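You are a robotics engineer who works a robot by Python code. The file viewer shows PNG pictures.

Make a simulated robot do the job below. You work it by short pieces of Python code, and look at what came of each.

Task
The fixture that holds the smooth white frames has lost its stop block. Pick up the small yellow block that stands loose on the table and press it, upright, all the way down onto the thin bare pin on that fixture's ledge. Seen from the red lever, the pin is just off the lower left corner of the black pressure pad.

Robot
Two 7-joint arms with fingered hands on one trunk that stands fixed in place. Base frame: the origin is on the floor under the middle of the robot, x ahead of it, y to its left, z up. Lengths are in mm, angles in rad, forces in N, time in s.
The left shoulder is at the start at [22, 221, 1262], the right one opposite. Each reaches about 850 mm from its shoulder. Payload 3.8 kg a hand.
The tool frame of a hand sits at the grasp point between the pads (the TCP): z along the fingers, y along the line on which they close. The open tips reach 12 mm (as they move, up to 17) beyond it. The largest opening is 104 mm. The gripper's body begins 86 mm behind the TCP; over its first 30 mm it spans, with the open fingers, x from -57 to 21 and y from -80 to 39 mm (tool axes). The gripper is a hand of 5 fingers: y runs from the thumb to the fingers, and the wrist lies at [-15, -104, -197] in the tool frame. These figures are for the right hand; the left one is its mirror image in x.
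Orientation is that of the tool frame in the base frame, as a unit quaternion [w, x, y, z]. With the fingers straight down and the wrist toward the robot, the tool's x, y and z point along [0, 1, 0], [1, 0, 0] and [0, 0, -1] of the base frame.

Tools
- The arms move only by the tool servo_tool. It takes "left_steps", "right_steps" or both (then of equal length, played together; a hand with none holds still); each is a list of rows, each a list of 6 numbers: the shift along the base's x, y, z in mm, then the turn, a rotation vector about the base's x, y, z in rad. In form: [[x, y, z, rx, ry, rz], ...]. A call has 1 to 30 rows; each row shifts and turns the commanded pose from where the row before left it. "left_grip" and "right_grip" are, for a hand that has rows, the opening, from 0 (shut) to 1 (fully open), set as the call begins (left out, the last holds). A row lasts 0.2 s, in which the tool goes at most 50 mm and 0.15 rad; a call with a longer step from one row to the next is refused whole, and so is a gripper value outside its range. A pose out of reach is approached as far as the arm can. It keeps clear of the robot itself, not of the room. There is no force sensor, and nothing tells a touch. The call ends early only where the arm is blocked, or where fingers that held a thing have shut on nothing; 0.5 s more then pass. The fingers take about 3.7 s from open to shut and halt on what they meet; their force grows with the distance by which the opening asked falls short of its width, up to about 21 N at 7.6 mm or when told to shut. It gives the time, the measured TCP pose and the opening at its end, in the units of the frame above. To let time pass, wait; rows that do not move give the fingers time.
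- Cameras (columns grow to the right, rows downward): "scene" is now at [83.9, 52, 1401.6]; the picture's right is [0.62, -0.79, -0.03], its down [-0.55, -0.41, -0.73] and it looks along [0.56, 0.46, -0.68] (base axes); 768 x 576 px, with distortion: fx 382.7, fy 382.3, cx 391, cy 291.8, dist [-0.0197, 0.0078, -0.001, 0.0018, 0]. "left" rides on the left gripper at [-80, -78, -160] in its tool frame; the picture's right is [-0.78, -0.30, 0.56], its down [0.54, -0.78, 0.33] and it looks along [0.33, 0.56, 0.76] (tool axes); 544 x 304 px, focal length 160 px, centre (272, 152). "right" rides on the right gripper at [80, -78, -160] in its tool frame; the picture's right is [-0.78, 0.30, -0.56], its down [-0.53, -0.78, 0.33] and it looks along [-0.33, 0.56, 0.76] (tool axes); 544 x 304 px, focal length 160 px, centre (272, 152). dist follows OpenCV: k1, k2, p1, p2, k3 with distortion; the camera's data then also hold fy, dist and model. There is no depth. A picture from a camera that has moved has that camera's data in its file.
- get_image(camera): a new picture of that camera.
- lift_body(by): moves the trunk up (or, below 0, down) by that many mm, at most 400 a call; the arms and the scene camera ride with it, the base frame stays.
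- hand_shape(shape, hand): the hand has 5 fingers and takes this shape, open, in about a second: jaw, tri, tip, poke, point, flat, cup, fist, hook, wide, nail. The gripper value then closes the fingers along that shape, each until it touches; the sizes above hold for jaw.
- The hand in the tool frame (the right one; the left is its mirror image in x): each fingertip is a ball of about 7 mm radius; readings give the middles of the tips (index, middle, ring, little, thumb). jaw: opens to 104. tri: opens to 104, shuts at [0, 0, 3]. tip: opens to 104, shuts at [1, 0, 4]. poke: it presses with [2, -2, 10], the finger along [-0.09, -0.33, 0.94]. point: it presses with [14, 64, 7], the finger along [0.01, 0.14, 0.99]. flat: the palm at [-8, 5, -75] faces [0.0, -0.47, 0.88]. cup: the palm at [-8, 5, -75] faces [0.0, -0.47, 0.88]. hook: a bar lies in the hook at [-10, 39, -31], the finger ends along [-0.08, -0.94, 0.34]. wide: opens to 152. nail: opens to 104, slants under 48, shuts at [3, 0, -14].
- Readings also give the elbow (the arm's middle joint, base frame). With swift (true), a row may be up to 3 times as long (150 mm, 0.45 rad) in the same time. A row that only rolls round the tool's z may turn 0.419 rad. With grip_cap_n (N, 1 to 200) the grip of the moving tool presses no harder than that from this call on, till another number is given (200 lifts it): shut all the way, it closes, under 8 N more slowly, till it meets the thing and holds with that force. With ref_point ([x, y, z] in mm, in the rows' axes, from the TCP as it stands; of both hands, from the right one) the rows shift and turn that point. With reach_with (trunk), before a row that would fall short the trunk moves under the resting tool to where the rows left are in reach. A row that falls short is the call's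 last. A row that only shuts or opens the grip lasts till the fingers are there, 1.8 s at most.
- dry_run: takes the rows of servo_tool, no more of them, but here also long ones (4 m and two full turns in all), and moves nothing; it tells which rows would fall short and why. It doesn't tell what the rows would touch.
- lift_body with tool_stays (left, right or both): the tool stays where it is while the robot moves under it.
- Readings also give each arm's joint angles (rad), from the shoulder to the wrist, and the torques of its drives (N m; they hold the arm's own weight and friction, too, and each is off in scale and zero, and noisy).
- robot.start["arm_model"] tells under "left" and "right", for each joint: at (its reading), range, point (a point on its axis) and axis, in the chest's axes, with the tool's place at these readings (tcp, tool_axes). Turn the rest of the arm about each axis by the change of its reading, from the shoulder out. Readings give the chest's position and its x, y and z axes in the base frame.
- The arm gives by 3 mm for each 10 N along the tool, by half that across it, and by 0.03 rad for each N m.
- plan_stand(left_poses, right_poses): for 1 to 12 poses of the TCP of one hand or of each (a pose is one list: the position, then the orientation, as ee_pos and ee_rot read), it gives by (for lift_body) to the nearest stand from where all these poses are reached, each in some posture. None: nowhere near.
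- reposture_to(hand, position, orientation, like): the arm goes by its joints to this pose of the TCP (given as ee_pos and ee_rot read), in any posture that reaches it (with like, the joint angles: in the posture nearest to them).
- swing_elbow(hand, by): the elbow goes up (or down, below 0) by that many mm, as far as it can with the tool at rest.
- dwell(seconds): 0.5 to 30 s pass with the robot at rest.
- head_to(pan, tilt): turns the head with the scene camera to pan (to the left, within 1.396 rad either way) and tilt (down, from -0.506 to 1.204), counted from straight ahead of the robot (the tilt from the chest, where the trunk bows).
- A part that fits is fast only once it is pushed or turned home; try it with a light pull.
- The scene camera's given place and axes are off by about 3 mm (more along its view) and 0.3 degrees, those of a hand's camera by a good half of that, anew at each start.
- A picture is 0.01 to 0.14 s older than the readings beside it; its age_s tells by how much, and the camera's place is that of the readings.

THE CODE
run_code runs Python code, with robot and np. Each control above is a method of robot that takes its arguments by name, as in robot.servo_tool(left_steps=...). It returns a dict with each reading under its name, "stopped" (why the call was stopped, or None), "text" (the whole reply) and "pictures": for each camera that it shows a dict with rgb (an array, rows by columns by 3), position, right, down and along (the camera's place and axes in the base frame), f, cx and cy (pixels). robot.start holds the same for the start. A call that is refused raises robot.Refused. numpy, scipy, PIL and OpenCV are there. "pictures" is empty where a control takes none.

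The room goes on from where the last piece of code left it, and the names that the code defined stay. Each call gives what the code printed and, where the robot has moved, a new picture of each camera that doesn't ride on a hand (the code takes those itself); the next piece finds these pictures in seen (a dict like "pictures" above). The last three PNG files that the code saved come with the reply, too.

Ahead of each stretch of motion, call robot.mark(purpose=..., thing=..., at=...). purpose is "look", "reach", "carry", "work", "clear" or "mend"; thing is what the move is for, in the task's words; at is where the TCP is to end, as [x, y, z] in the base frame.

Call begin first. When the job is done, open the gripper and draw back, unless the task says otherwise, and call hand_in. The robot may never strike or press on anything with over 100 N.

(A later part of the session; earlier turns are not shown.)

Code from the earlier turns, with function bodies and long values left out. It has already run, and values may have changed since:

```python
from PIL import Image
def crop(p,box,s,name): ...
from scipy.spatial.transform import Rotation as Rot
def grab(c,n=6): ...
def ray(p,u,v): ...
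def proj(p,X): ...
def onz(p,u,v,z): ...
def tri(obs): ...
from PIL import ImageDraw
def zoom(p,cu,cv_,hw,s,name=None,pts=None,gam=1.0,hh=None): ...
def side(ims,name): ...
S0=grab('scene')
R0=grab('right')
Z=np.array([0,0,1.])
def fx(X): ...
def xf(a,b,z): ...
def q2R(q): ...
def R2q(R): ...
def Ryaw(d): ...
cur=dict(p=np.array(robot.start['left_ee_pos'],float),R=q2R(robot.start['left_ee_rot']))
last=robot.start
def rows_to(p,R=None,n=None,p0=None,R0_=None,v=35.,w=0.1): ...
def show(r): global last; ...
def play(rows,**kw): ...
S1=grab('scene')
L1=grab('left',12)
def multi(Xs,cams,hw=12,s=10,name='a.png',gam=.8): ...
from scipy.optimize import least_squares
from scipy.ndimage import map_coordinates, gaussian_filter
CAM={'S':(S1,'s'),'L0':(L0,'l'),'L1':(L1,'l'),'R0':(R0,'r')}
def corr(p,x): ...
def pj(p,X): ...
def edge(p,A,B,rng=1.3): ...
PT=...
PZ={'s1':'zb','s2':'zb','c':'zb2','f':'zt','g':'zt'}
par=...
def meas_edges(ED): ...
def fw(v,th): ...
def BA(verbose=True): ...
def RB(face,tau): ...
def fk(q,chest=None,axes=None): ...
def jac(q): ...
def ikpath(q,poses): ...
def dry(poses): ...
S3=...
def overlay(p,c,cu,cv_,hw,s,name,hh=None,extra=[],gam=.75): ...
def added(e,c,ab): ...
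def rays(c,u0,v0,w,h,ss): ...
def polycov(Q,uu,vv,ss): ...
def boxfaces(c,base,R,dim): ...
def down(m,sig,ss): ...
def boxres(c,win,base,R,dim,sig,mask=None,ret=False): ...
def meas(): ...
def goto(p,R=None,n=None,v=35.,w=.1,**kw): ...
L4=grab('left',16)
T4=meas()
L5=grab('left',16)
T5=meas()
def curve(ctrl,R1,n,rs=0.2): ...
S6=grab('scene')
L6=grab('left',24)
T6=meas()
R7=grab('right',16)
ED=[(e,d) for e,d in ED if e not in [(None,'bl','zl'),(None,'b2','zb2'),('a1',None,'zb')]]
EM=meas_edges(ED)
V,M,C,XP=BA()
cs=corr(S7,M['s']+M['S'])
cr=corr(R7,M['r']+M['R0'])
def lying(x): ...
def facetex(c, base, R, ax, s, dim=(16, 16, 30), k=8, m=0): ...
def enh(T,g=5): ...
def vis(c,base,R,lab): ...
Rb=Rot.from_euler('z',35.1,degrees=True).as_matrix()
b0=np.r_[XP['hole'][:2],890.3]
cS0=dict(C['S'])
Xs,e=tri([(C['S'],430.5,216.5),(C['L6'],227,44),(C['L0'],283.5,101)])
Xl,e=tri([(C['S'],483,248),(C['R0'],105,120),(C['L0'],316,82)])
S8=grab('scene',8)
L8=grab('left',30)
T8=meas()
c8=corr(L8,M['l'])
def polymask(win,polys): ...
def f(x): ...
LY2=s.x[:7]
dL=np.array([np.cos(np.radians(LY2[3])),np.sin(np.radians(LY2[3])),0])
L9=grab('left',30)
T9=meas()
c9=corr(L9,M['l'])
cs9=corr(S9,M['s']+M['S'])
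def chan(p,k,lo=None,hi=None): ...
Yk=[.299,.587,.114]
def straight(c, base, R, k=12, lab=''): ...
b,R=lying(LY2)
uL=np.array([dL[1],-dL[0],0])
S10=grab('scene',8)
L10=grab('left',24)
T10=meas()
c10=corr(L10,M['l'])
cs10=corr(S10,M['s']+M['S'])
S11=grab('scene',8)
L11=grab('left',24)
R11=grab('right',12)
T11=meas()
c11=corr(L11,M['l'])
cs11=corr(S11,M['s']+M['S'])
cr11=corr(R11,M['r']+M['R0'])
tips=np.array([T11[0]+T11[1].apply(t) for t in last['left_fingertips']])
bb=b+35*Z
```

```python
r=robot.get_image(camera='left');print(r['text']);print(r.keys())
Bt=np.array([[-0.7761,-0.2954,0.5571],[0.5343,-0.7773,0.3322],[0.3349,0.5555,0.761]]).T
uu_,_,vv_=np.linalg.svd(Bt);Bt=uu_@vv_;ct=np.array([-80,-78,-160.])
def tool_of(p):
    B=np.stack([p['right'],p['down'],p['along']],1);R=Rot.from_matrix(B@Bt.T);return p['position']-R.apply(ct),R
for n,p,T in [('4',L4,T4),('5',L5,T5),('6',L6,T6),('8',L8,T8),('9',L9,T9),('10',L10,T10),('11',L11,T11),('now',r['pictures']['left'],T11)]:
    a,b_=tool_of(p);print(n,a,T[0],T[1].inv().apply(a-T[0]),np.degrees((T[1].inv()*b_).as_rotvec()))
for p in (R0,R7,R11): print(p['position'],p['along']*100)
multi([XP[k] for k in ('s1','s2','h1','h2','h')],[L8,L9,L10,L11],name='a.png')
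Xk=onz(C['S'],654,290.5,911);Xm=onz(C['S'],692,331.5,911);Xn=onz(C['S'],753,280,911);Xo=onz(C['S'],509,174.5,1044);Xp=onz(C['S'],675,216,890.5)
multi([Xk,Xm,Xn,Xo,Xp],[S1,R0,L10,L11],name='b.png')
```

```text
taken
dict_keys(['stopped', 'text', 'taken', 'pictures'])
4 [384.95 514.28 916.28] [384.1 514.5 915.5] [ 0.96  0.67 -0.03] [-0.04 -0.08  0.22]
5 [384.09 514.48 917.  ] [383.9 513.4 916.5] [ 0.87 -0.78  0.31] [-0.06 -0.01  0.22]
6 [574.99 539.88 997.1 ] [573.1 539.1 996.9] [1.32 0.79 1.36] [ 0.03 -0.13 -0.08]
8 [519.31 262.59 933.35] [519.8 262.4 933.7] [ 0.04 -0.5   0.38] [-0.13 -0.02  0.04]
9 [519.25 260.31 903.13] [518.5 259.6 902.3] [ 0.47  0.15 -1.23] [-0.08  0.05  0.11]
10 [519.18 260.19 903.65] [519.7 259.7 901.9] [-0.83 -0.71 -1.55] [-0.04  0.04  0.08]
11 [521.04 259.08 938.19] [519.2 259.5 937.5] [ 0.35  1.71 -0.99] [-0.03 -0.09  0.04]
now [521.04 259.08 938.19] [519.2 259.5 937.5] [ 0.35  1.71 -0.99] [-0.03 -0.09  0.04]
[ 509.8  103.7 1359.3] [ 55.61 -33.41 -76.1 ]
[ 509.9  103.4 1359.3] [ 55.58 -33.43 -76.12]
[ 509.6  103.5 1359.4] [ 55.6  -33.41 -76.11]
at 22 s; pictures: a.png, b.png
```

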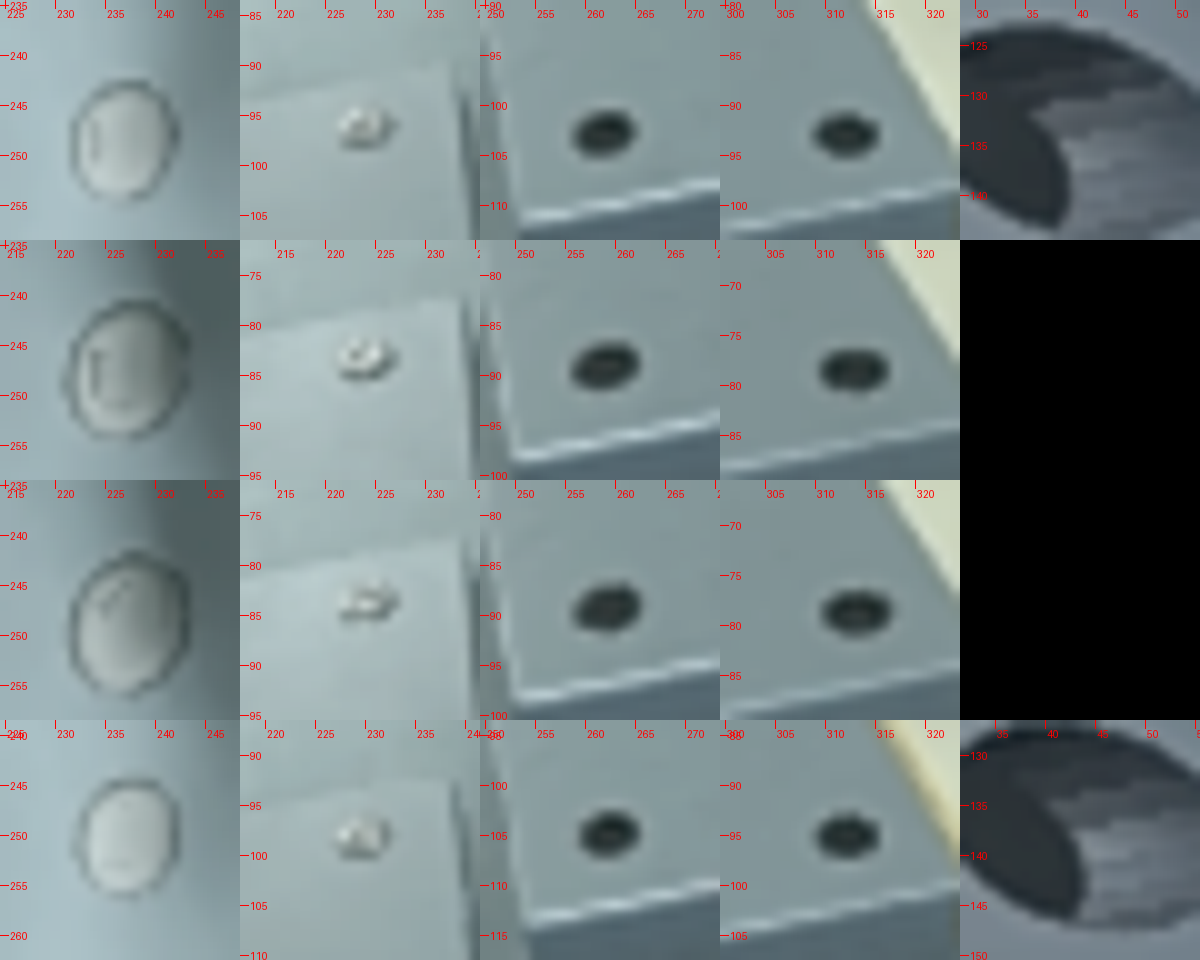

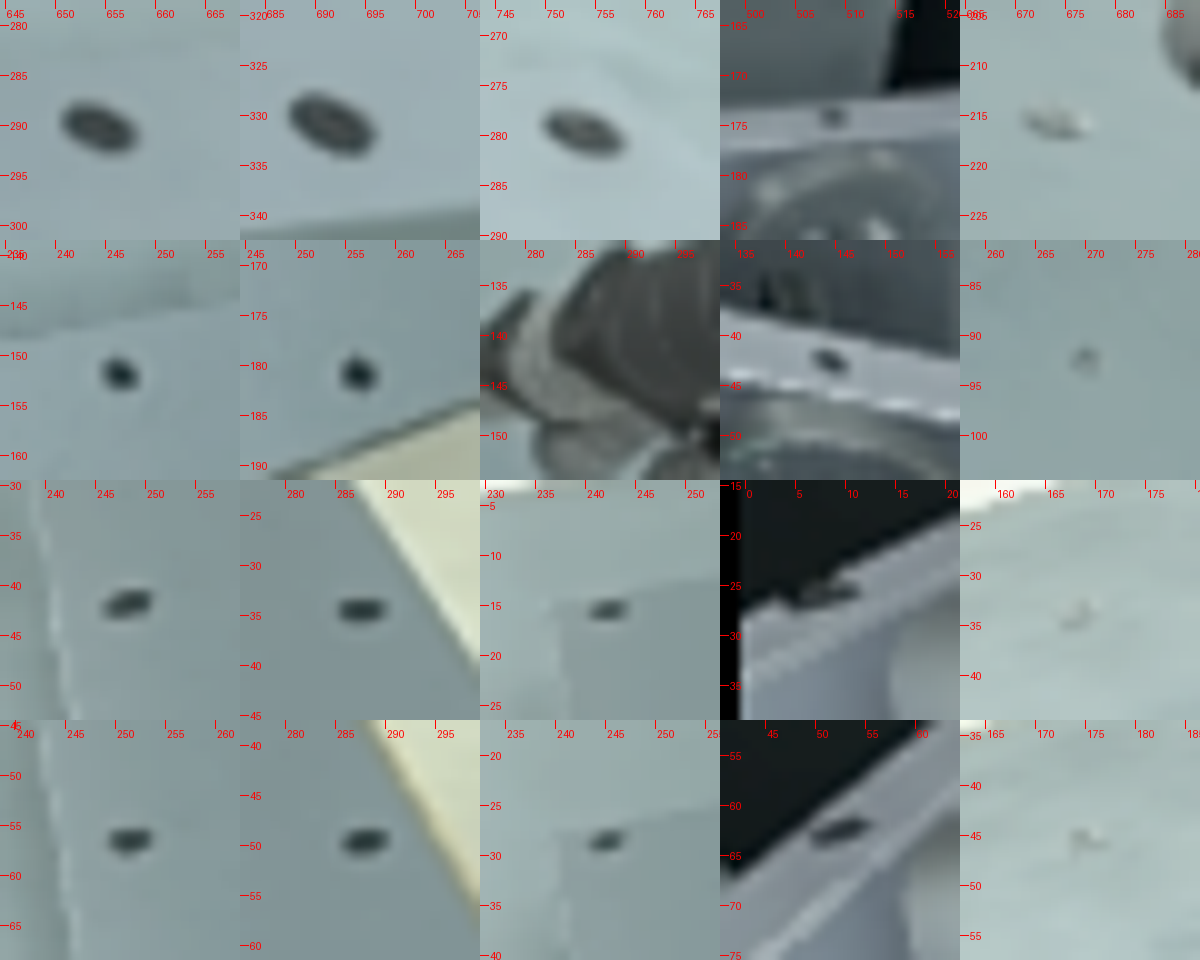

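```python
for n,p in (('L8',L8),('L9',L9),('L10',L10),('L11',L11)): CAM[n]=(p,'l')
for k,l in dict(s1=[(236.9,248.4),(226.2,247.3),(226.5,248.9),(237.1,250.0)],s2=[(228.9,96.2),(224,83.4),(224.1,83.8),(228.7,98.2)],h1=[(261.9,102.8),(259,89.1),(259.2,89.2),(262.4,104.9)],h2=[(312,93),(312.8,78.5),(313.1,78.8),(312.3,95.1)]).items():
    for n,uv in zip(('L8','L9','L10','L11'),l): PT[k][n]=uv
PT['k']={'S':(654.5,290.3),'R0':(246.5,151.9),'L10':(248.3,41.9),'L11':(251.5,56.6)}
PT['m']={'S':(691.7,330.9),'R0':(256.4,180.8),'L10':(287.6,34.5),'L11':(288,49.6)}
PT['n']={'S':(753.9,279.7),'L10':(242.3,15.5),'L11':(245.1,28.6)}
PT['o']={'S':(508.8,174.2),'R0':(144.5,42.6),'L11':(52.6,62.6)}
def BA(verbose=True):
    pk=list(par);ck=list(CAM);mk=['s','l','r'];tk=list(PT)
    x0=np.r_[[par[k] for k in pk],np.concatenate([M.get(k,np.zeros(6)) for k in mk+ck]),np.concatenate([XP[k] if k in XP else tri([(CAM[c][0],*uv) for c,uv in PT[k].items()])[0] for k in tk])]
    base={c:corr(CAM[c][0],np.zeros(6)) for c in ck}
    EN=[]
    for e,c,Q in EM:
        if len(Q):
            B=np.stack([base[c][k] for k in ('right','down','along')],1);D=np.array([ray(base[c],*q)[1] for q in Q])@B;EN.append((e,c,D/D[:,2:]))
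    def un(x):
        v=dict(zip(pk,x));i=len(pk);m={k:x[i+6*j:i+6*j+6] for j,k in enumerate(mk+ck)};i+=6*(3+len(ck))
        return v,m,{c:corr(CAM[c][0],m[CAM[c][1]]+m[c]) for c in ck},dict(zip(tk,x[i:].reshape(-1,3)))
    def res(x,pr=False):
        v,m,C,X=un(x);r=[m['s']/[2.5,2.5,4,.25,.25,.25],m['l']/[1.5,1.5,2.5,.15,.15,.15],m['r']/[1.5,1.5,2.5,.15,.15,.15]]
        r+=[m[c]/([.6,.6,.6,.07,.07,.07] if c[0]=='L' else [.3,.3,.3,.02,.02,.02]) for c in ck]; r.append((x[:len(pk)]-x0[:len(pk)])/100)
        for k in tk:
            for c,uv in PT[k].items():
                e=pj(C[c],X[k])-uv; r.append(e/.22)
                if pr and np.abs(e).max()>.45: print(k,c,e)
            if k in PZ: r.append([(X[k][2]-v[PZ[k]]-.5)/.7])
        for e,c,D in EN:
            A=fw([v[k] if k else 0 for k in e],v['th']);B=fw([v[k] if k else 1000 for k in e],v['th'])
            n=np.cross(A-C[c]['position'],B-C[c]['position']);n=np.array([n@C[c][k] for k in ('right','down','along')])
            d=D@n*C[c]['f']/np.hypot(n[0],n[1])
            r.append(d/(.22*max(1,len(D)/2)**.5))
            if pr and np.abs(d).max()>.45: print(e,c,d)
        return np.concatenate(r)
    s=least_squares(res,x0,loss='soft_l1',f_scale=1.5,x_scale='jac',max_nfev=20)
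    cov=np.linalg.inv(s.jac.T@s.jac);sd=np.sqrt(np.diag(cov))
    v,m,C,X=un(s.x)
    if verbose:
        res(s.x,True);print('cost',s.cost,len(s.fun)-len(s.x))
        print({k:round(float(v[k]),1) for i,k in enumerate(pk)});print(m);print({k:fx(X[k]) for k in X})
    return v,m,C,X
par.update(V);V,M,C,XP=BA()
def Bm(c): return np.stack([c['right'],c['down'],c['along']],1)
def tool_ba(n): return tool_of(corr(CAM[n][0],M[n]))
for n in ('L8','L9','L10','L11'): print(n,tool_ba(n)[0])
```

```text
s2 S [ 0.55 -0.13]
s2 L0 [-0.12  0.56]
s2 L11 [1.2  0.07]
h2 L10 [0.49 0.07]
b L1 [0.56 0.16]
knob L1 [ 0.05 -0.45]
('apl', 'bp', None) L1 [-2.1   0.38  0.36  0.39]
(None, 'bp', 'zpb') S [-0.67]
('abl', 'bbl', None) L0 [-0.69]
cost 84.14093320268083 327
{'th': 0.0, 'zt': 890.5, 'zb': 901.6, 'zb2': 901.7, 'a1': 104.6, 'b1': 590.7, 'a2': 422.0, 'b2': 835.4, 'bl': 853.0, 'zl': 916.4, 'al': 12.0, 'bp': 881.5, 'apl': 41.3, 'apr': 57.0, 'zpb': 952.3, 'zpt': 1118.5, 'ad1': 8.5, 'ad2': 20.7, 'bd': 900.3, 'zd1': 956.7, 'zd2': 1072.1, 'apad': 91.0, 'bpad': 840.2, 'zpad0': 945.5, 'zpad1': 1084.0, 'abl': 73.3, 'bbl': 902.6, 'zbl': 1128.2, 'ad0': -3.0}
{'s': array([-0.16, -0.99, -2.66, -0.21,  0.21, -0.25]), 'l': array([ 0.1 , -0.17,  0.09,  0.11, -0.03, -0.14]), 'r': array([ 1.93, -1.33,  1.99,  0.16, -0.04,  0.05]), 'S': array([-0.  , -0.01, -0.01, -0.  ,  0.  , -0.  ]), 'L0': array([ 0.2 , -0.57,  0.27,  0.08,  0.01,  0.08]), 'L1': array([-0.62,  0.05, -0.16,  0.  , -0.01,  0.01]), 'R0': array([ 0.06, -0.05,  0.03,  0.  , -0.  ,  0.  ]), 'L3': array([ 0.1 , -0.14,  0.18, -0.01,  0.  , -0.2 ]), 'L6': array([-0.01, -0.09, -0.19, -0.  , -0.01,  0.01]), 'L8': array([-0.08, -0.55, -0.01,  0.02,  0.06,  0.09]), 'L9': array([ 0.47,  0.47, -0.31, -0.01, -0.  , -0.05]), 'L10': array([ 0.04, -0.11,  0.79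,  0.01, -0.04, -0.05]), 'L11': array([-0.14,  1.71, -0.41, -0.05, -0.01,  0.01])}
{'hole': array([-91.21, 638.29, 920.79]), 's1': array([124.57, 610.72, 902.53]), 's2': array([409.93, 611.13, 902.79]), 'h1': array([357.67, 545.72, 911.19]), 'h2': array([358.41, 446.34, 910.93]), 'b': array([198.92, 768.66, 944.88]), 'c': array([-61.2 , 856.3 , 902.53]), 'd': array([ -30.79,  923.41, 1035.5 ]), 'e': array([-160.89,  925.37, 1085.37]), 'f': array([-440.03,  798.77,  891.13]), 'g': array([-439.75, 1128.81,  891.09]), 'h': array([ 246.26,  768.96, 1013.35]), 'i': array([ 161.6 ,  776.25, 1044.64]), 'knob': array([  3.88, 862.13, 938.15]), 'pinb': array([ 37.51, 867.07, 916.91]), 'pint': array([ 37.13, 863.24, 934.92]), 'k': array([559.81, 546.17, 910.69]), 'm': array([560.1 , 446.26, 910.99]), 'n': array([761.43, 546.63, 910.74]), 'o': array([ 336.51,  777.32, 1044.28])}
L8 [519.52 262.14 933.69]
L9 [518.51 260.51 903.07]
L10 [519.6  259.77 903.08]
L11 [520.2  260.69 937.52]
at 22 s; pictures: none, as the robot has not moved
```

```python
def inhand(x):
    t=np.radians(60);up=np.array([np.sin(t),0,-np.cos(t)]);yy=np.array([0,1.,0]);R0b=np.stack([yy,np.cross(up,yy),up],1)  # block axes: right, away, up
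    Rt=R0b@Rot.from_rotvec(np.radians(x[3:6])).as_matrix()
    return np.array([0,0,3.5])+R0b@x[:3],Rt
winL=(266,165,37,28)
mkL=polymask(winL,[[(262,188.5),(275,188.5),(279,186),(285,186),(289,191),(290,200),(262,200)],[(262,160),(276,160),(281,170),(281,175.5),(262,179)]])
def handres(c,T,x,dim,win,mk,off=(0,0),ret=False):
    bt,Rt=inhand(x);return boxres(c,win,T[0]+T[1].apply(bt)+off[0]*c['right']+off[1]*c['down'],T[1].as_matrix()@Rt,dim,(.5,1.),mk,ret)
cs10=corr(S10,M['s']+M['S']);cs11=corr(S11,M['s']+M['S']);cr11=corr(R11,M['r']+M['R0'])
wS11=(447,290,23,28);mS11=polymask(wS11,[[(440,285),(449,285),(451,296),(453,305),(448,308),(440,308)],[(460,285),(460,295),(464,304),(475,305),(475,285)]])
wS10=(445,304,23,27);mS10=polymask(wS10,[[(440,300),(448,300),(449,310),(451,319),(447,321),(440,322)],[(458,300),(458,309),(462,318),(475,318),(475,300)]])
wR=(49,174,30,27);mR=polymask(wR,[[(45,178),(53.5,182),(54.5,191),(45,193)],[(67,170),(67,181),(71,185),(82,185),(82,170)]])
T10b,T11b=tool_ba('L10'),tool_ba('L11')
def f(x):
    dim=x[6:9];x10=x[:6]+x[9:15];bt,Rt=inhand(x10);Rw=T10b[1].as_matrix()@Rt;bw=T10b[0]+T10b[1].apply(bt)
    return np.r_[handres(C['L11'],T11b,x,dim,winL,mkL),handres(C['L10'],T10b,x10,dim,winL,mkL),handres(cs11,T11b,x,dim,wS11,mS11,x[15:17]),handres(cs10,T10b,x10,dim,wS10,mS10,x[17:19]),handres(cr11,T11b,x,dim,wR,mR,x[19:21]),
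      x[9:12]*60,x[12:15]*15,x[15:]*25,(bw[2]-V['zt']-dim[1]/2)*30,np.degrees(Rw[2,[0,2]])*40]
s=least_squares(f,np.r_[-1,0,-22.5,0,0,0,16,16,30,np.zeros(12)],jac='3-point');print(s.x,np.sqrt(np.mean(s.fun**2)));HB=s.x[:6].copy();DIM=s.x[6:9].copy()
print(inhand(HB))
def fitL(p,x0,pri=(8,8,8,4,4,4),mk=None):
    c=corr(p,M['l']);T=tool_of(p)
    s=least_squares(lambda x:np.r_[handres(c,T,x,DIM,winL,mkL if mk is None else mk),(x-x0)*pri],x0,jac='3-point');return s.x,np.sqrt(np.mean(s.fun**2))
print(fitL(L10,HB),fitL(L11,HB))
```

```text
[ -2.15   2.16 -23.3    2.24   1.51  -0.07  15.89  14.97  30.1    0.14
  -0.2   -0.12  -1.13   0.19   0.22   0.16  -0.08  -0.11  -0.68  -0.
   0.05] 4.619241459355252
(array([-19.1 ,  -2.15,  17.02]), array([[-0.02,  0.53,  0.85],
       [ 1.  ,  0.  ,  0.03],
       [ 0.01,  0.85, -0.53]]))
(array([ -2.24,   1.51, -23.11,   3.61,   0.95,   0.36]), np.float64(4.522117528367295)) (array([ -1.73,   3.4 , -23.53,   1.97,   1.96,   0.26]), np.float64(3.8078033729931713))
at 22 s; pictures: none, as the robot has not moved
```

```python
def blockR(face):
    w=np.array([np.cos(np.radians(face)),np.sin(np.radians(face)),0]);return np.stack([np.array([w[1],-w[0],0]),w,Z],1)
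def tool_for(base,face,hb):
    bt,Rt=inhand(hb);R=Rot.from_matrix(blockR(face)@Rt.T);return base-R.apply(bt),R
FACE=50
p1,R1=tool_for(xf(38,820,944),FACE,HB);print(fx(p1),R1.as_matrix())
rows=curve([meas()[0]+55*Z,xf(15,620,1000),p1],R1,20,rs=0.0)
p,R=meas()
for x in rows:
    p=p+x[:3];R=Rot.from_rotvec(x[3:])*R
    print(fx(p),'rod',R.inv().apply(Xs-p),'lever',R.inv().apply(Xl-p))
pf,_=tool_for(xf(37.5,865.5,938),FACE,HB)
t=robot.dry_run(left_steps=rows+[[float(x) for x in pf-p1]+[0,0,0],[0,0,-26,0,0,0]])['text'];print(t)
if t.startswith('every row'):
    r=play(rows)
    S12=grab('scene',8);L12=grab('left',24);T12=meas();c12=corr(L12,M['l']);crop(L12,(0,0,544,304),2,'a.png')
    bt,Rt=inhand(HB);T=tool_of(L12)
    zoom(L12,290,190,35,14,'b.png',pts=np.concatenate(boxfaces(c12,T[0]+T[1].apply(bt),T[1].as_matrix()@Rt,DIM)+[pj(c12,np.array([XP[k] for k in ('pinb','pint','knob')]))]),gam=.7)
    zoom(S12,355,215,40,10,'c.png',gam=.8)
```

```text
[ 39.85 815.94 969.28] [[ 0.33  0.77  0.55]
 [ 0.42 -0.64  0.64]
 [ 0.85  0.03 -0.53]]
[182.73 551.01 944.31] rod [  90.87   -2.73 -130.37] lever [ 63.28  81.75 -62.  ]
[178.48 552.98 953.26] rod [  98.32    1.24 -116.97] lever [ 67.74  85.68 -49.84]
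[170.02 557.34 962.11] rod [ 103.39    9.08 -100.79] lever [ 69.05  93.48 -35.44]
[158.26 564.16 969.68] rod [104.78  19.86 -83.52] lever [ 66.11 104.21 -20.57]
[144.37 573.34 975.77] rod [102.11  32.47 -66.33] lever [ 58.71 116.77  -6.48]
[129.24 584.8  980.45] rod [ 95.28  46.01 -50.31] lever [ 46.98 130.28   5.71]
[113.68 598.47 983.83] rod [ 84.5   59.74 -36.57] lever [ 31.33 143.99  14.88]
[ 98.39 614.23 986.01] rod [ 70.29  72.99 -26.21] lever [ 12.48 157.24  19.96]
[ 84.02 631.9  987.08] rod [ 53.55  85.15 -20.14] lever [ -8.48 169.43  20.14]
[ 71.17 651.16 987.16] rod [ 35.47  95.74 -18.94] lever [-30.22 180.06  14.94]
[ 60.26 671.57 986.4 ] rod [ 17.4  104.37 -22.75] lever [-51.27 188.76   4.38]
[ 51.56 692.59 984.95] rod [  0.69 110.86 -31.22] lever [-70.22 195.34 -10.98]
[ 45.13 713.62 983.  ] rod [-13.55 115.22 -43.5 ] lever [-85.94 199.79 -30.14]
[ 40.84 734.04 980.74] rod [-24.58 117.62 -58.47] lever [-97.76 202.31 -51.73]
[ 38.4  753.29 978.35] rod [-32.15 118.39 -74.8 ] lever [-105.5   203.2   -74.28]
[ 37.43 770.85 975.98] rod [-36.44 117.94 -91.2 ] lever [-109.48  202.86  -96.33]
[ 37.49 786.27 973.78] rod [ -38.02  116.69 -106.53] lever [-110.42  201.72 -116.57]
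[ 38.17 799.16 971.87] rod [ -37.68  115.08 -119.83] lever [-109.28  200.2  -133.95]
[ 39.06 809.16 970.34] rod [ -36.35  113.47 -130.37] lever [-107.17  198.68 -147.62]
[ 39.85 815.94 969.28] rod [ -34.9   112.22 -137.58] lever [-105.1   197.48 -156.94]
every row is in reach
left fingertips at the last pose, as now bent (base frame): [[648.0, 576.0, 935.0], [608.0, 554.0, 972.0], [607.0, 557.0, 991.0], [607.0, 559.0, 1004.0], [626.0, 594.0, 936.0]]
stopped None t 26.8 pos [605.9, 547.8, 969.6] cmd [604.88 549.51 969.98] roterr(deg) [ 0.2   0.12 -0.04] w 10.8
 tips [[-0.1, 12.6, 4.5], [7.8, -3.8, -52.5], [25.6, -5.2, -60.9], [36.3, -7.0, -67.6], [-1.5, -16.2, 3.6]]
 q [0.332, 1.028, -0.298, 1.391, 0.707, -0.391, -0.815] tau [9.89, 10.11, 7.53, 3.41, -0.14, 1.14, 0.14] elbow [93.0, 465.4, 1116.1] chest [-18.3, 0.0, 1263.0]
at 27 s; pictures: scene, a.png, b.png, c.png
```

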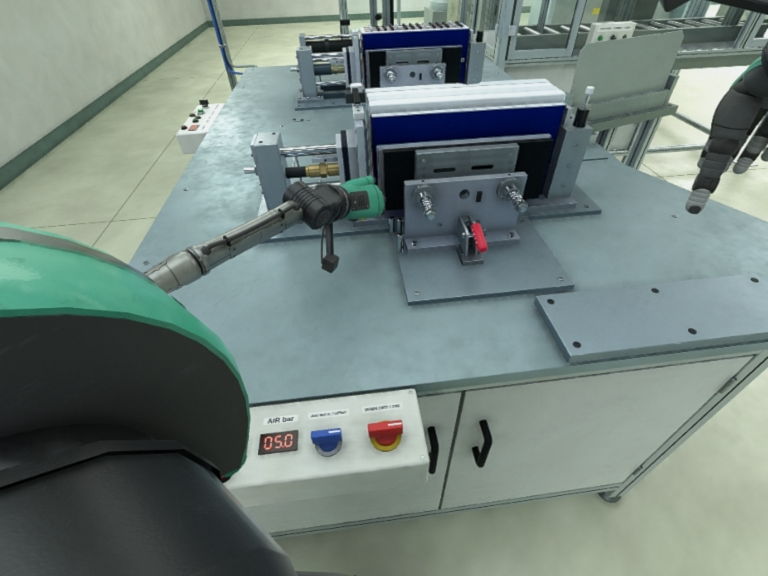

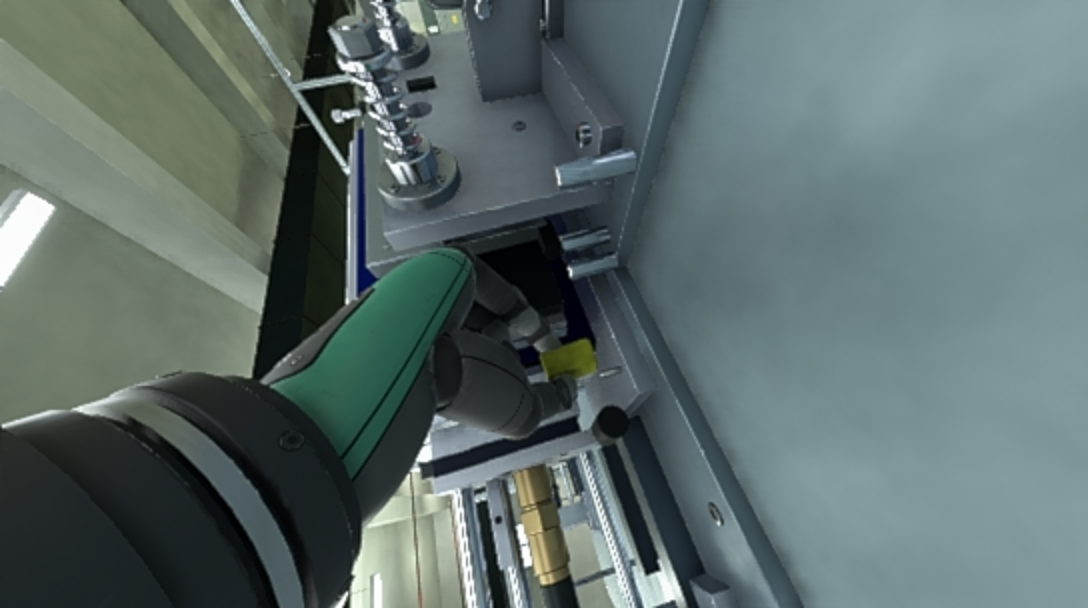

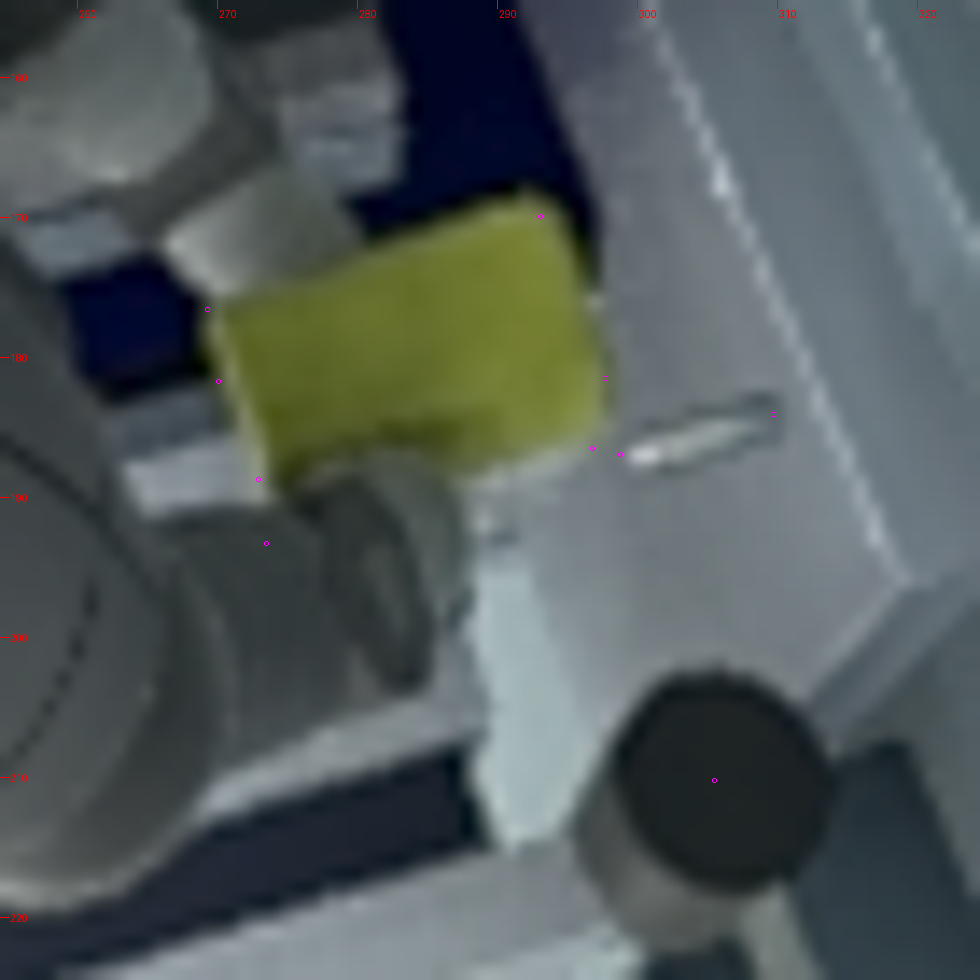

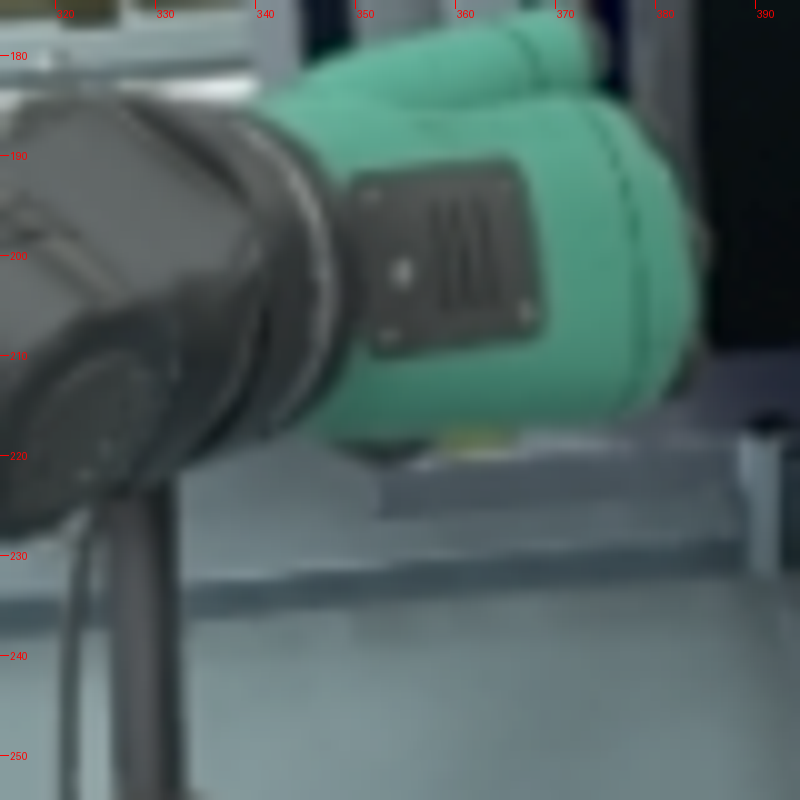

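```python
def blob(p,u,v,r,thr=None):
    Y=p['f32']@np.array(Yk);uu,vv=np.meshgrid(np.arange(u-r,u+r,.1),np.arange(v-r,v+r,.1));I=map_coordinates(Y,[vv,uu],order=3)
    d=np.hypot(uu-u,vv-v);thr=thr or (np.percentile(I[d<r*.4],20)+np.median(I[(d>r*.85)&(d<r)]))/2
    from scipy.ndimage import label,binary_fill_holes
    lb,_=label(binary_fill_holes((I<thr)&(d<r)));m=lb==lb[lb.shape[0]//2,lb.shape[1]//2];return round(uu[m].mean(),2),round(vv[m].mean(),2),round(np.sqrt(m.sum()*.01/np.pi),2)
CAM['L12']=(L12,'l')
for k,rr in (('b',6),('d',4),('c',7)):
    u,v=pj(c12,XP[k]);print(k,u,v,blob(L12,u,v,rr))
print('knob',pj(c12,XP['knob']),blob(L12,306,210,10,45),blob(L6,311.8,204.1,9,42),blob(L1,282.3,78.8,6,40),blob(S3,346.2,211.2,6,28))
multi([XP[k] for k in ('b','d','c','knob','pinb')],[S3,L1,L6,L12],name='a.png')
def profile(c,base,z0,z1,hw=9,ch=Yk):
    n=c['position']-base;n[2]=0;n/=np.linalg.norm(n);rt=np.cross(Z,n)
    xs=np.arange(-hw,hw+.01,.1);zs=np.arange(z0,z1,.1)
    q=pj(c,base*[1,1,0]+xs[None,:,None]*rt+zs[:,None,None]*Z)
    return xs,map_coordinates(c['f32']@np.array(ch),[q[...,1],q[...,0]],order=3).mean(0),fx(rt)
def plot(curves,name,hw=9):
    im=Image.new('RGB',(900,140*len(curves)),'white');d=ImageDraw.Draw(im);k=450/hw
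    for x in range(-hw,hw+1): d.line([450+k*x,0,450+k*x,im.height],fill=(200,200,200) if x else (255,0,0));d.text((452+k*x,0),str(x),fill='black')
    for i,(lab,(xs,y,rt)) in enumerate(curves):
        yy=140*i+130-(y-y.min())/(np.ptp(y))*110;d.line(list(zip(450+k*xs,yy)),fill='blue',width=2);d.text((5,140*i+12),f'{lab} {rt} {y.min():.0f}-{y.max():.0f}',fill='black')
    im.save(name)
pin0=xf(37.4,865.5,917)
cS=lambda p:corr(p,M['s']+M['S'])
plot([(n,profile(c,pin0,921,931)) for n,c in [('S0',cS(S0)),('S3',cS(S3)),('S6',cS(S6)),('S8',cS(S8)),('L1',C['L1']),('L6',C['L6']),('L12',c12)]],'b.png')
```

```text
b 259.0263270870102 63.55880567036945 (np.float64(259.36), np.float64(62.52), np.float64(2.92))
d 248.46676433000573 259.14440410107903 (np.float64(248.76), np.float64(259.47), np.float64(1.81))
c 356.4343906704521 256.7350063521171 (np.float64(357.15), np.float64(255.7), np.float64(3.12))
knob [305.53 210.27] (np.float64(306.4), np.float64(210.82), np.float64(8.58)) (np.float64(311.67), np.float64(205.52), np.float64(7.63)) (np.float64(281.85), np.float64(77.94), np.float64(5.12)) (np.float64(346.01), np.float64(210.4), np.float64(4.37))
at 27 s; pictures: a.png, b.png
```

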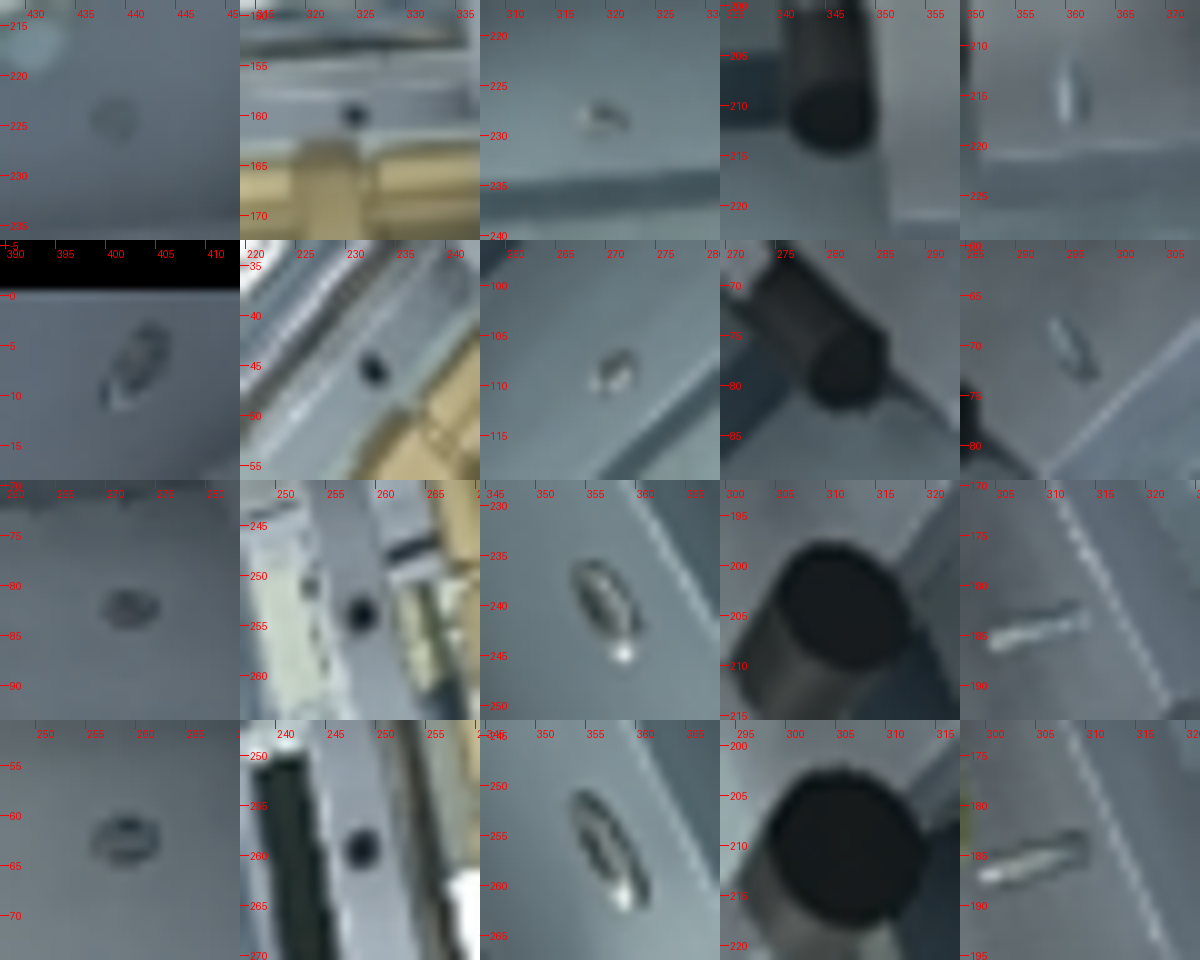

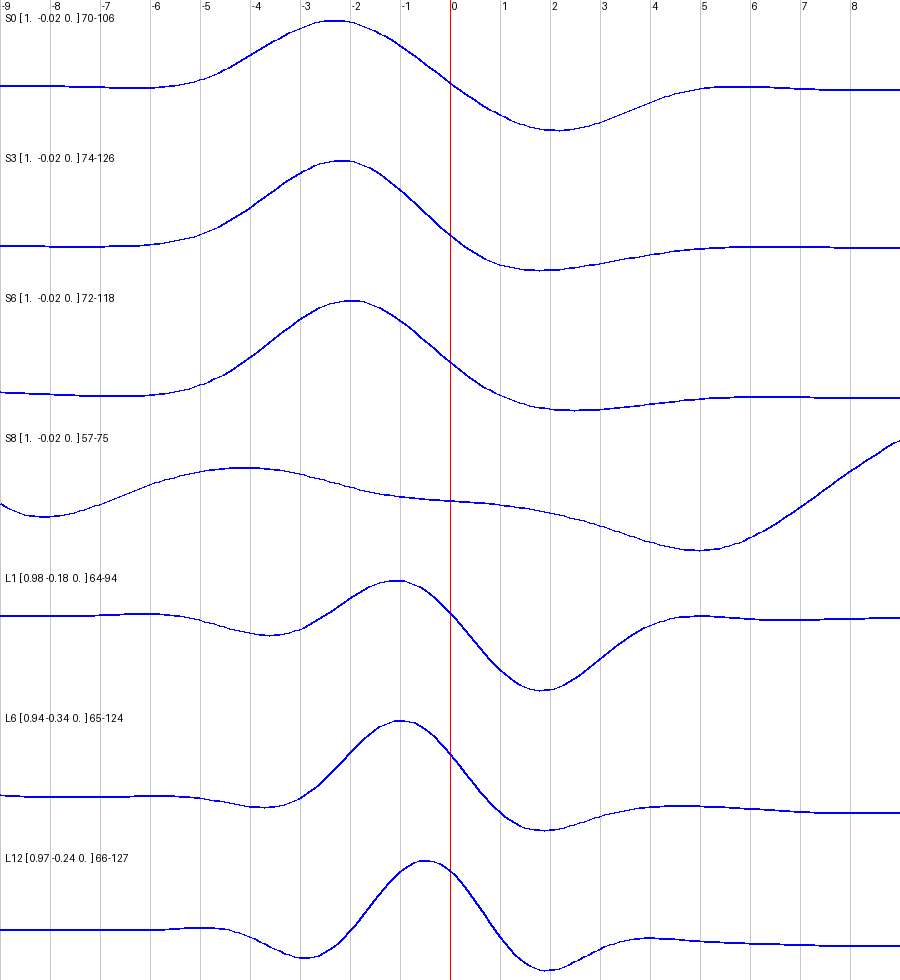

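```python
for k,uv in dict(b=(259.1,62.6),d=(248.7,259.5),c=(357.5,256.5),knob=(306.0,210.2),pinb=(309.2,184.2),pint=(299.6,186.9)).items(): PT[k]['L12']=uv
PT['knob']['L1']=(282.2,78.5);PT['knob']['S']=(346.3,211.3)
PT['pinb']={'S':(360.9,217.2),'L1':(296.9,72.8),'L6':(313.6,183.2),'L12':(309.2,184.2)}
PT['pint']={'S':(360.3,211.6),'L1':(294.1,67.8),'L3':(264.5,190.8),'L6':(305.0,185.4),'L12':(299.6,186.9)}
def auto_edge(e,c,cam,t0,t1):
    added(e,c,[tuple(pj(cam,fw([V[k] if k else t for k in e],V['th']))) for t in (t0,t1)])
auto_edge(('ad1','bd',None),'L12',c12,962,1060);auto_edge(('ad2','bd',None),'L12',c12,960,985)
auto_edge((None,'b2','zt'),'L12',c12,-80,90);auto_edge(('a1',None,'zt'),'L12',c12,720,825)
EM=meas_edges(ED);par.update(V);V,M,C,XP=BA()
T12b=tool_ba('L12');print(T12b[0],tool_of(L12)[0],T12[0],cur['p'])
for k in ('pinb','pint'): print(k,{c:pj(C[c],XP[k])-uv for c,uv in PT[k].items()})
def chroma(p): return chan(p,[.299,.587,.114-1],-30,90)
bt,Rt=inhand(HB);bw=T12b[0]+T12b[1].apply(bt);Rw=T12b[1].as_matrix()@Rt;print('foot',fx(bw),'up',fx(Rw[:,2]))
Q=np.concatenate(boxfaces(C['L12'],bw,Rw,DIM))
side([zoom(chan(L11,Yk,40,200),283,180,18,16,pts=Q),zoom(chan(L12,Yk,20,150),283,180,18,16,pts=Q)],'a.png')
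Q=np.concatenate(boxfaces(cS(S12),bw,Rw,DIM))
side([zoom(chan(S12,[.299,.587,.114-1],-25,35),362,219,12,22,pts=Q),zoom(chan(S12,Yk,40,140),362,219,12,22,pts=Q)],'b.png')
```

```text
s2 S [ 0.56 -0.12]
s2 L0 [-0.12  0.57]
s2 L11 [1.2  0.07]
h2 L10 [0.49 0.07]
b L1 [0.8  0.11]
('a1', None, 'zt') L12 [ 0.02 -0.17 -0.41 -0.11  0.1  -0.44 -0.54]
('apl', 'bp', None) L1 [-2.12  0.36  0.35  0.38]
(None, 'bp', 'zpb') S [-0.7]
('abl', 'bbl', None) L0 [-0.72]
cost 91.50843805117117 368
{'th': 0.1, 'zt': 890.2, 'zb': 901.4, 'zb2': 901.0, 'a1': 104.4, 'b1': 590.6, 'a2': 422.0, 'b2': 835.7, 'bl': 853.7, 'zl': 918.2, 'al': 12.0, 'bp': 881.0, 'apl': 41.3, 'apr': 57.0, 'zpb': 952.3, 'zpt': 1118.4, 'ad1': 8.6, 'ad2': 20.7, 'bd': 899.8, 'zd1': 956.8, 'zd2': 1072.1, 'apad': 90.9, 'bpad': 840.0, 'zpad0': 945.5, 'zpad1': 1084.0, 'abl': 73.2, 'bbl': 902.0, 'zbl': 1128.2, 'ad0': -3.0}
{'s': array([-0.13, -0.69, -2.33, -0.19,  0.2 , -0.25]), 'l': array([ 0.09, -0.04,  0.33,  0.12, -0.03, -0.14]), 'r': array([ 1.65, -1.29,  2.2 ,  0.17, -0.04,  0.04]), 'S': array([-0.  , -0.01, -0.01, -0.  ,  0.  , -0.  ]), 'L0': array([ 0.25, -0.58,  0.29,  0.07,  0.01,  0.08]), 'L1': array([-0.54,  0.04, -0.19,  0.01, -0.01,  0.  ]), 'R0': array([ 0.05, -0.05,  0.03,  0.  , -0.  ,  0.  ]), 'L3': array([ 0.28, -0.21,  0.05, -0.02,  0.01, -0.21]), 'L6': array([ 0.18, -0.27, -0.58,  0.02, -0.04,  0.02]), 'L8': array([-0.08, -0.48, -0.03,  0.01,  0.05,  0.09]), 'L9': array([ 0.47,  0.53, -0.34, -0.01, -0.  , -0.05]), 'L10': array([ 0.03, -0.06,  0.77,  0.01, -0.04, -0.05]), 'L11': array([-0.13,  1.77, -0.44, -0.05, -0.01,  0.01]), 'L12': array([-0.49,  0.12,  0.65, -0.01,  0.01, -0.  ])}
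{'hole': array([-91.21, 638.38, 920.56]), 's1': array([124.56, 610.73, 902.35]), 's2': array([409.82, 611.15, 902.62]), 'h1': array([357.57, 545.76, 911.01]), 'h2': array([358.33, 446.41, 910.74]), 'b': array([198.84, 768.11, 945.  ]), 'c': array([-61.08, 857.17, 901.77]), 'd': array([ -30.82,  923.12, 1035.43]), 'e': array([-160.9 ,  925.53, 1085.14]), 'f': array([-440.04,  798.94,  890.84]), 'g': array([-439.86, 1129.22,  890.78]), 'h': array([ 246.16,  768.83, 1013.23]), 'i': array([ 161.57,  776.29, 1044.42]), 'knob': array([  4.05, 862.36, 938.  ]), 'pinb': array([ 36.8 , 864.51, 918.7 ]), 'pint': array([ 36.83, 863.46, 934.52]), 'k': array([559.63, 546.21, 910.55]), 'm': array([559.93, 446.34, 910.83]), 'n': array([761.13, 546.65, 910.64]), 'o': array([ 336.38,  777.24, 1044.1 ])}
[605.58 548.91 970.63] [604.94 548.67 970.22] [605.9 547.8 969.6] [604.88 549.51 969.98]
pinb {'S': array([-0.06, -0.26]), 'L1': array([0.19, 0.13]), 'L6': array([-0.45, -0.07]), 'L12': array([0.34, 0.07])}
pint {'S': array([ 0.09, -0.32]), 'L1': array([0.1 , 0.22]), 'L3': array([ 0.19, -0.05]), 'L6': array([-0.05, -0.12]), 'L12': array([-0.02,  0.17])}
foot [ 38.01 820.52 945.38] up [ 0.01 -0.    1.  ]
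at 27 s; pictures: a.png, b.png
```

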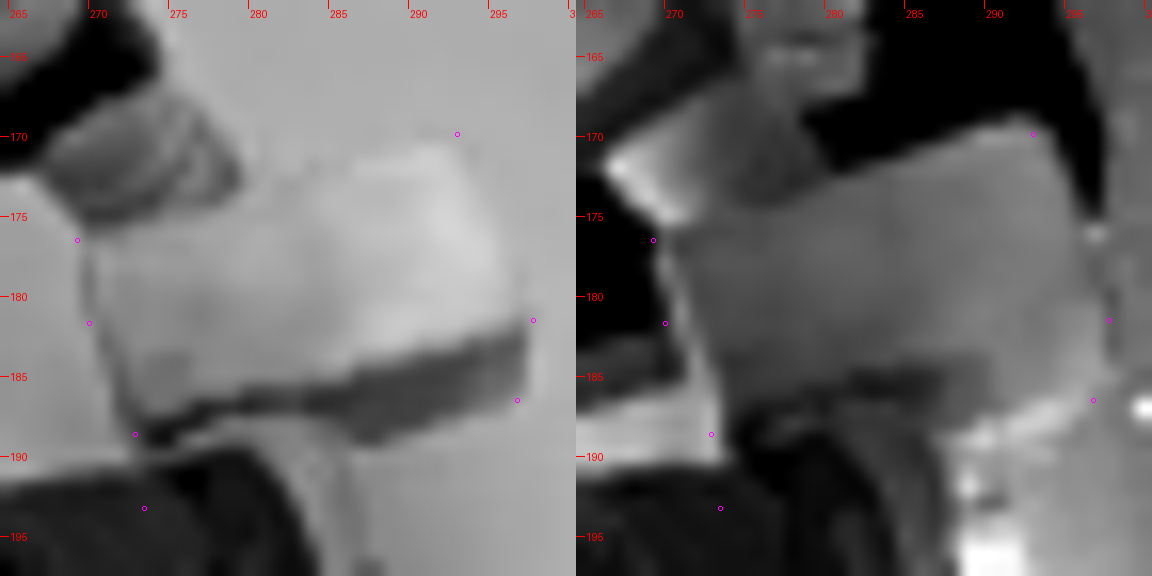

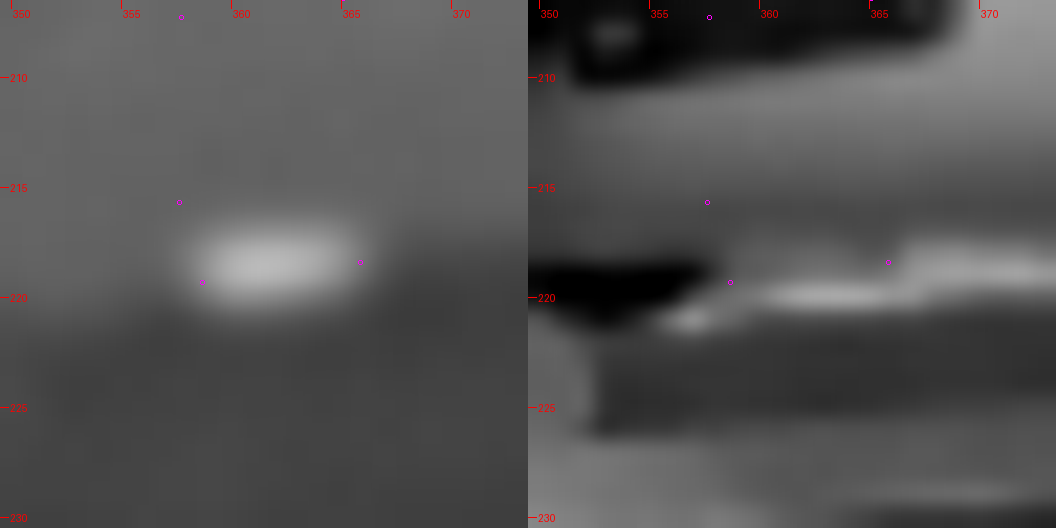

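```python
def bprof(p,hb,z0,z1,ch,hw=16):
    c=corr(p,M['l']);T=tool_of(p);bt,Rt=inhand(hb);bw=T[0]+T[1].apply(bt);Rw=T[1].as_matrix()@Rt
    up=Rw[:,2];n=c['position']-bw;n-=up*(n@up);n/=np.linalg.norm(n);rt=np.cross(up,n)
    xs=np.arange(-hw,hw+.01,.1);zs=np.arange(z0,z1,.2);q=pj(c,bw+xs[None,:,None]*rt+zs[:,None,None]*up)
    return xs,map_coordinates(c['f32']@np.array(ch),[q[...,1],q[...,0]],order=3).mean(0),fx(rt)
def edges_of(pr):
    xs,y,_=pr;g=np.abs(np.gradient(gaussian_filter(y,5)));o=[]
    for a,b in ((-13,-7.5),(7.5,13)):
        m=(xs>a)&(xs<b);o.append(round(float(xs[m][np.argmax(g[m])]),2))
    return o,round(np.mean(o),2)
Ck=[.299,.587,.114-1]
for n,p in (('L10',L10),('L11',L11),('L12',L12)):
    for z in ((2,10),(10,16),(26,29)): print(n,z,'Y',edges_of(bprof(p,HB,*z,Yk)),'C',edges_of(bprof(p,HB,*z,Ck)))
plot([(n,bprof(p,HB,2,10,k)) for n,p,k in (('L11 Y',L11,Yk),('L11 C',L11,Ck),('L12 Y',L12,Yk),('L12 C',L12,Ck))],'a.png',16)
plot([(n,profile(c,xf(36.8,864.3,917),921,931)) for n,c in [('S0',cS(S0)),('L1',C['L1']),('L6',C['L6']),('L12',C['L12'])]],'b.png')
def st(p,hb,k=14,lab=''):
    c=corr(p,M['l']);T=tool_of(p);bt,Rt=inhand(hb);return straight(c,T[0]+T[1].apply(bt),T[1].as_matrix()@Rt,k,lab)
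side([st(L11,HB),st(L12,HB)],'c.png')
```

```text
L10 (2, 10) Y ([-10.3, 11.1], np.float64(0.4)) C ([-9.8, 10.9], np.float64(0.55))
L10 (10, 16) Y ([-10.2, 10.5], np.float64(0.15)) C ([-9.3, 10.7], np.float64(0.7))
L10 (26, 29) Y ([-7.5, 10.3], np.float64(1.4)) C ([-7.5, 10.5], np.float64(1.5))
L11 (2, 10) Y ([-10.2, 10.3], np.float64(0.05)) C ([-9.9, 10.5], np.float64(0.3))
L11 (10, 16) Y ([-10.2, 11.6], np.float64(0.7)) C ([-9.5, 10.4], np.float64(0.45))
L11 (26, 29) Y ([-7.6, 10.5], np.float64(1.45)) C ([-7.5, 10.5], np.float64(1.5))
L12 (2, 10) Y ([-9.2, 12.1], np.float64(1.45)) C ([-9.1, 12.1], np.float64(1.5))
L12 (10, 16) Y ([-9.4, 11.7], np.float64(1.15)) C ([-9.1, 11.6], np.float64(1.25))
L12 (26, 29) Y ([-7.5, 11.1], np.float64(1.8)) C ([-7.5, 10.3], np.float64(1.4))
at 27 s; pictures: a.png, b.png, c.png
```

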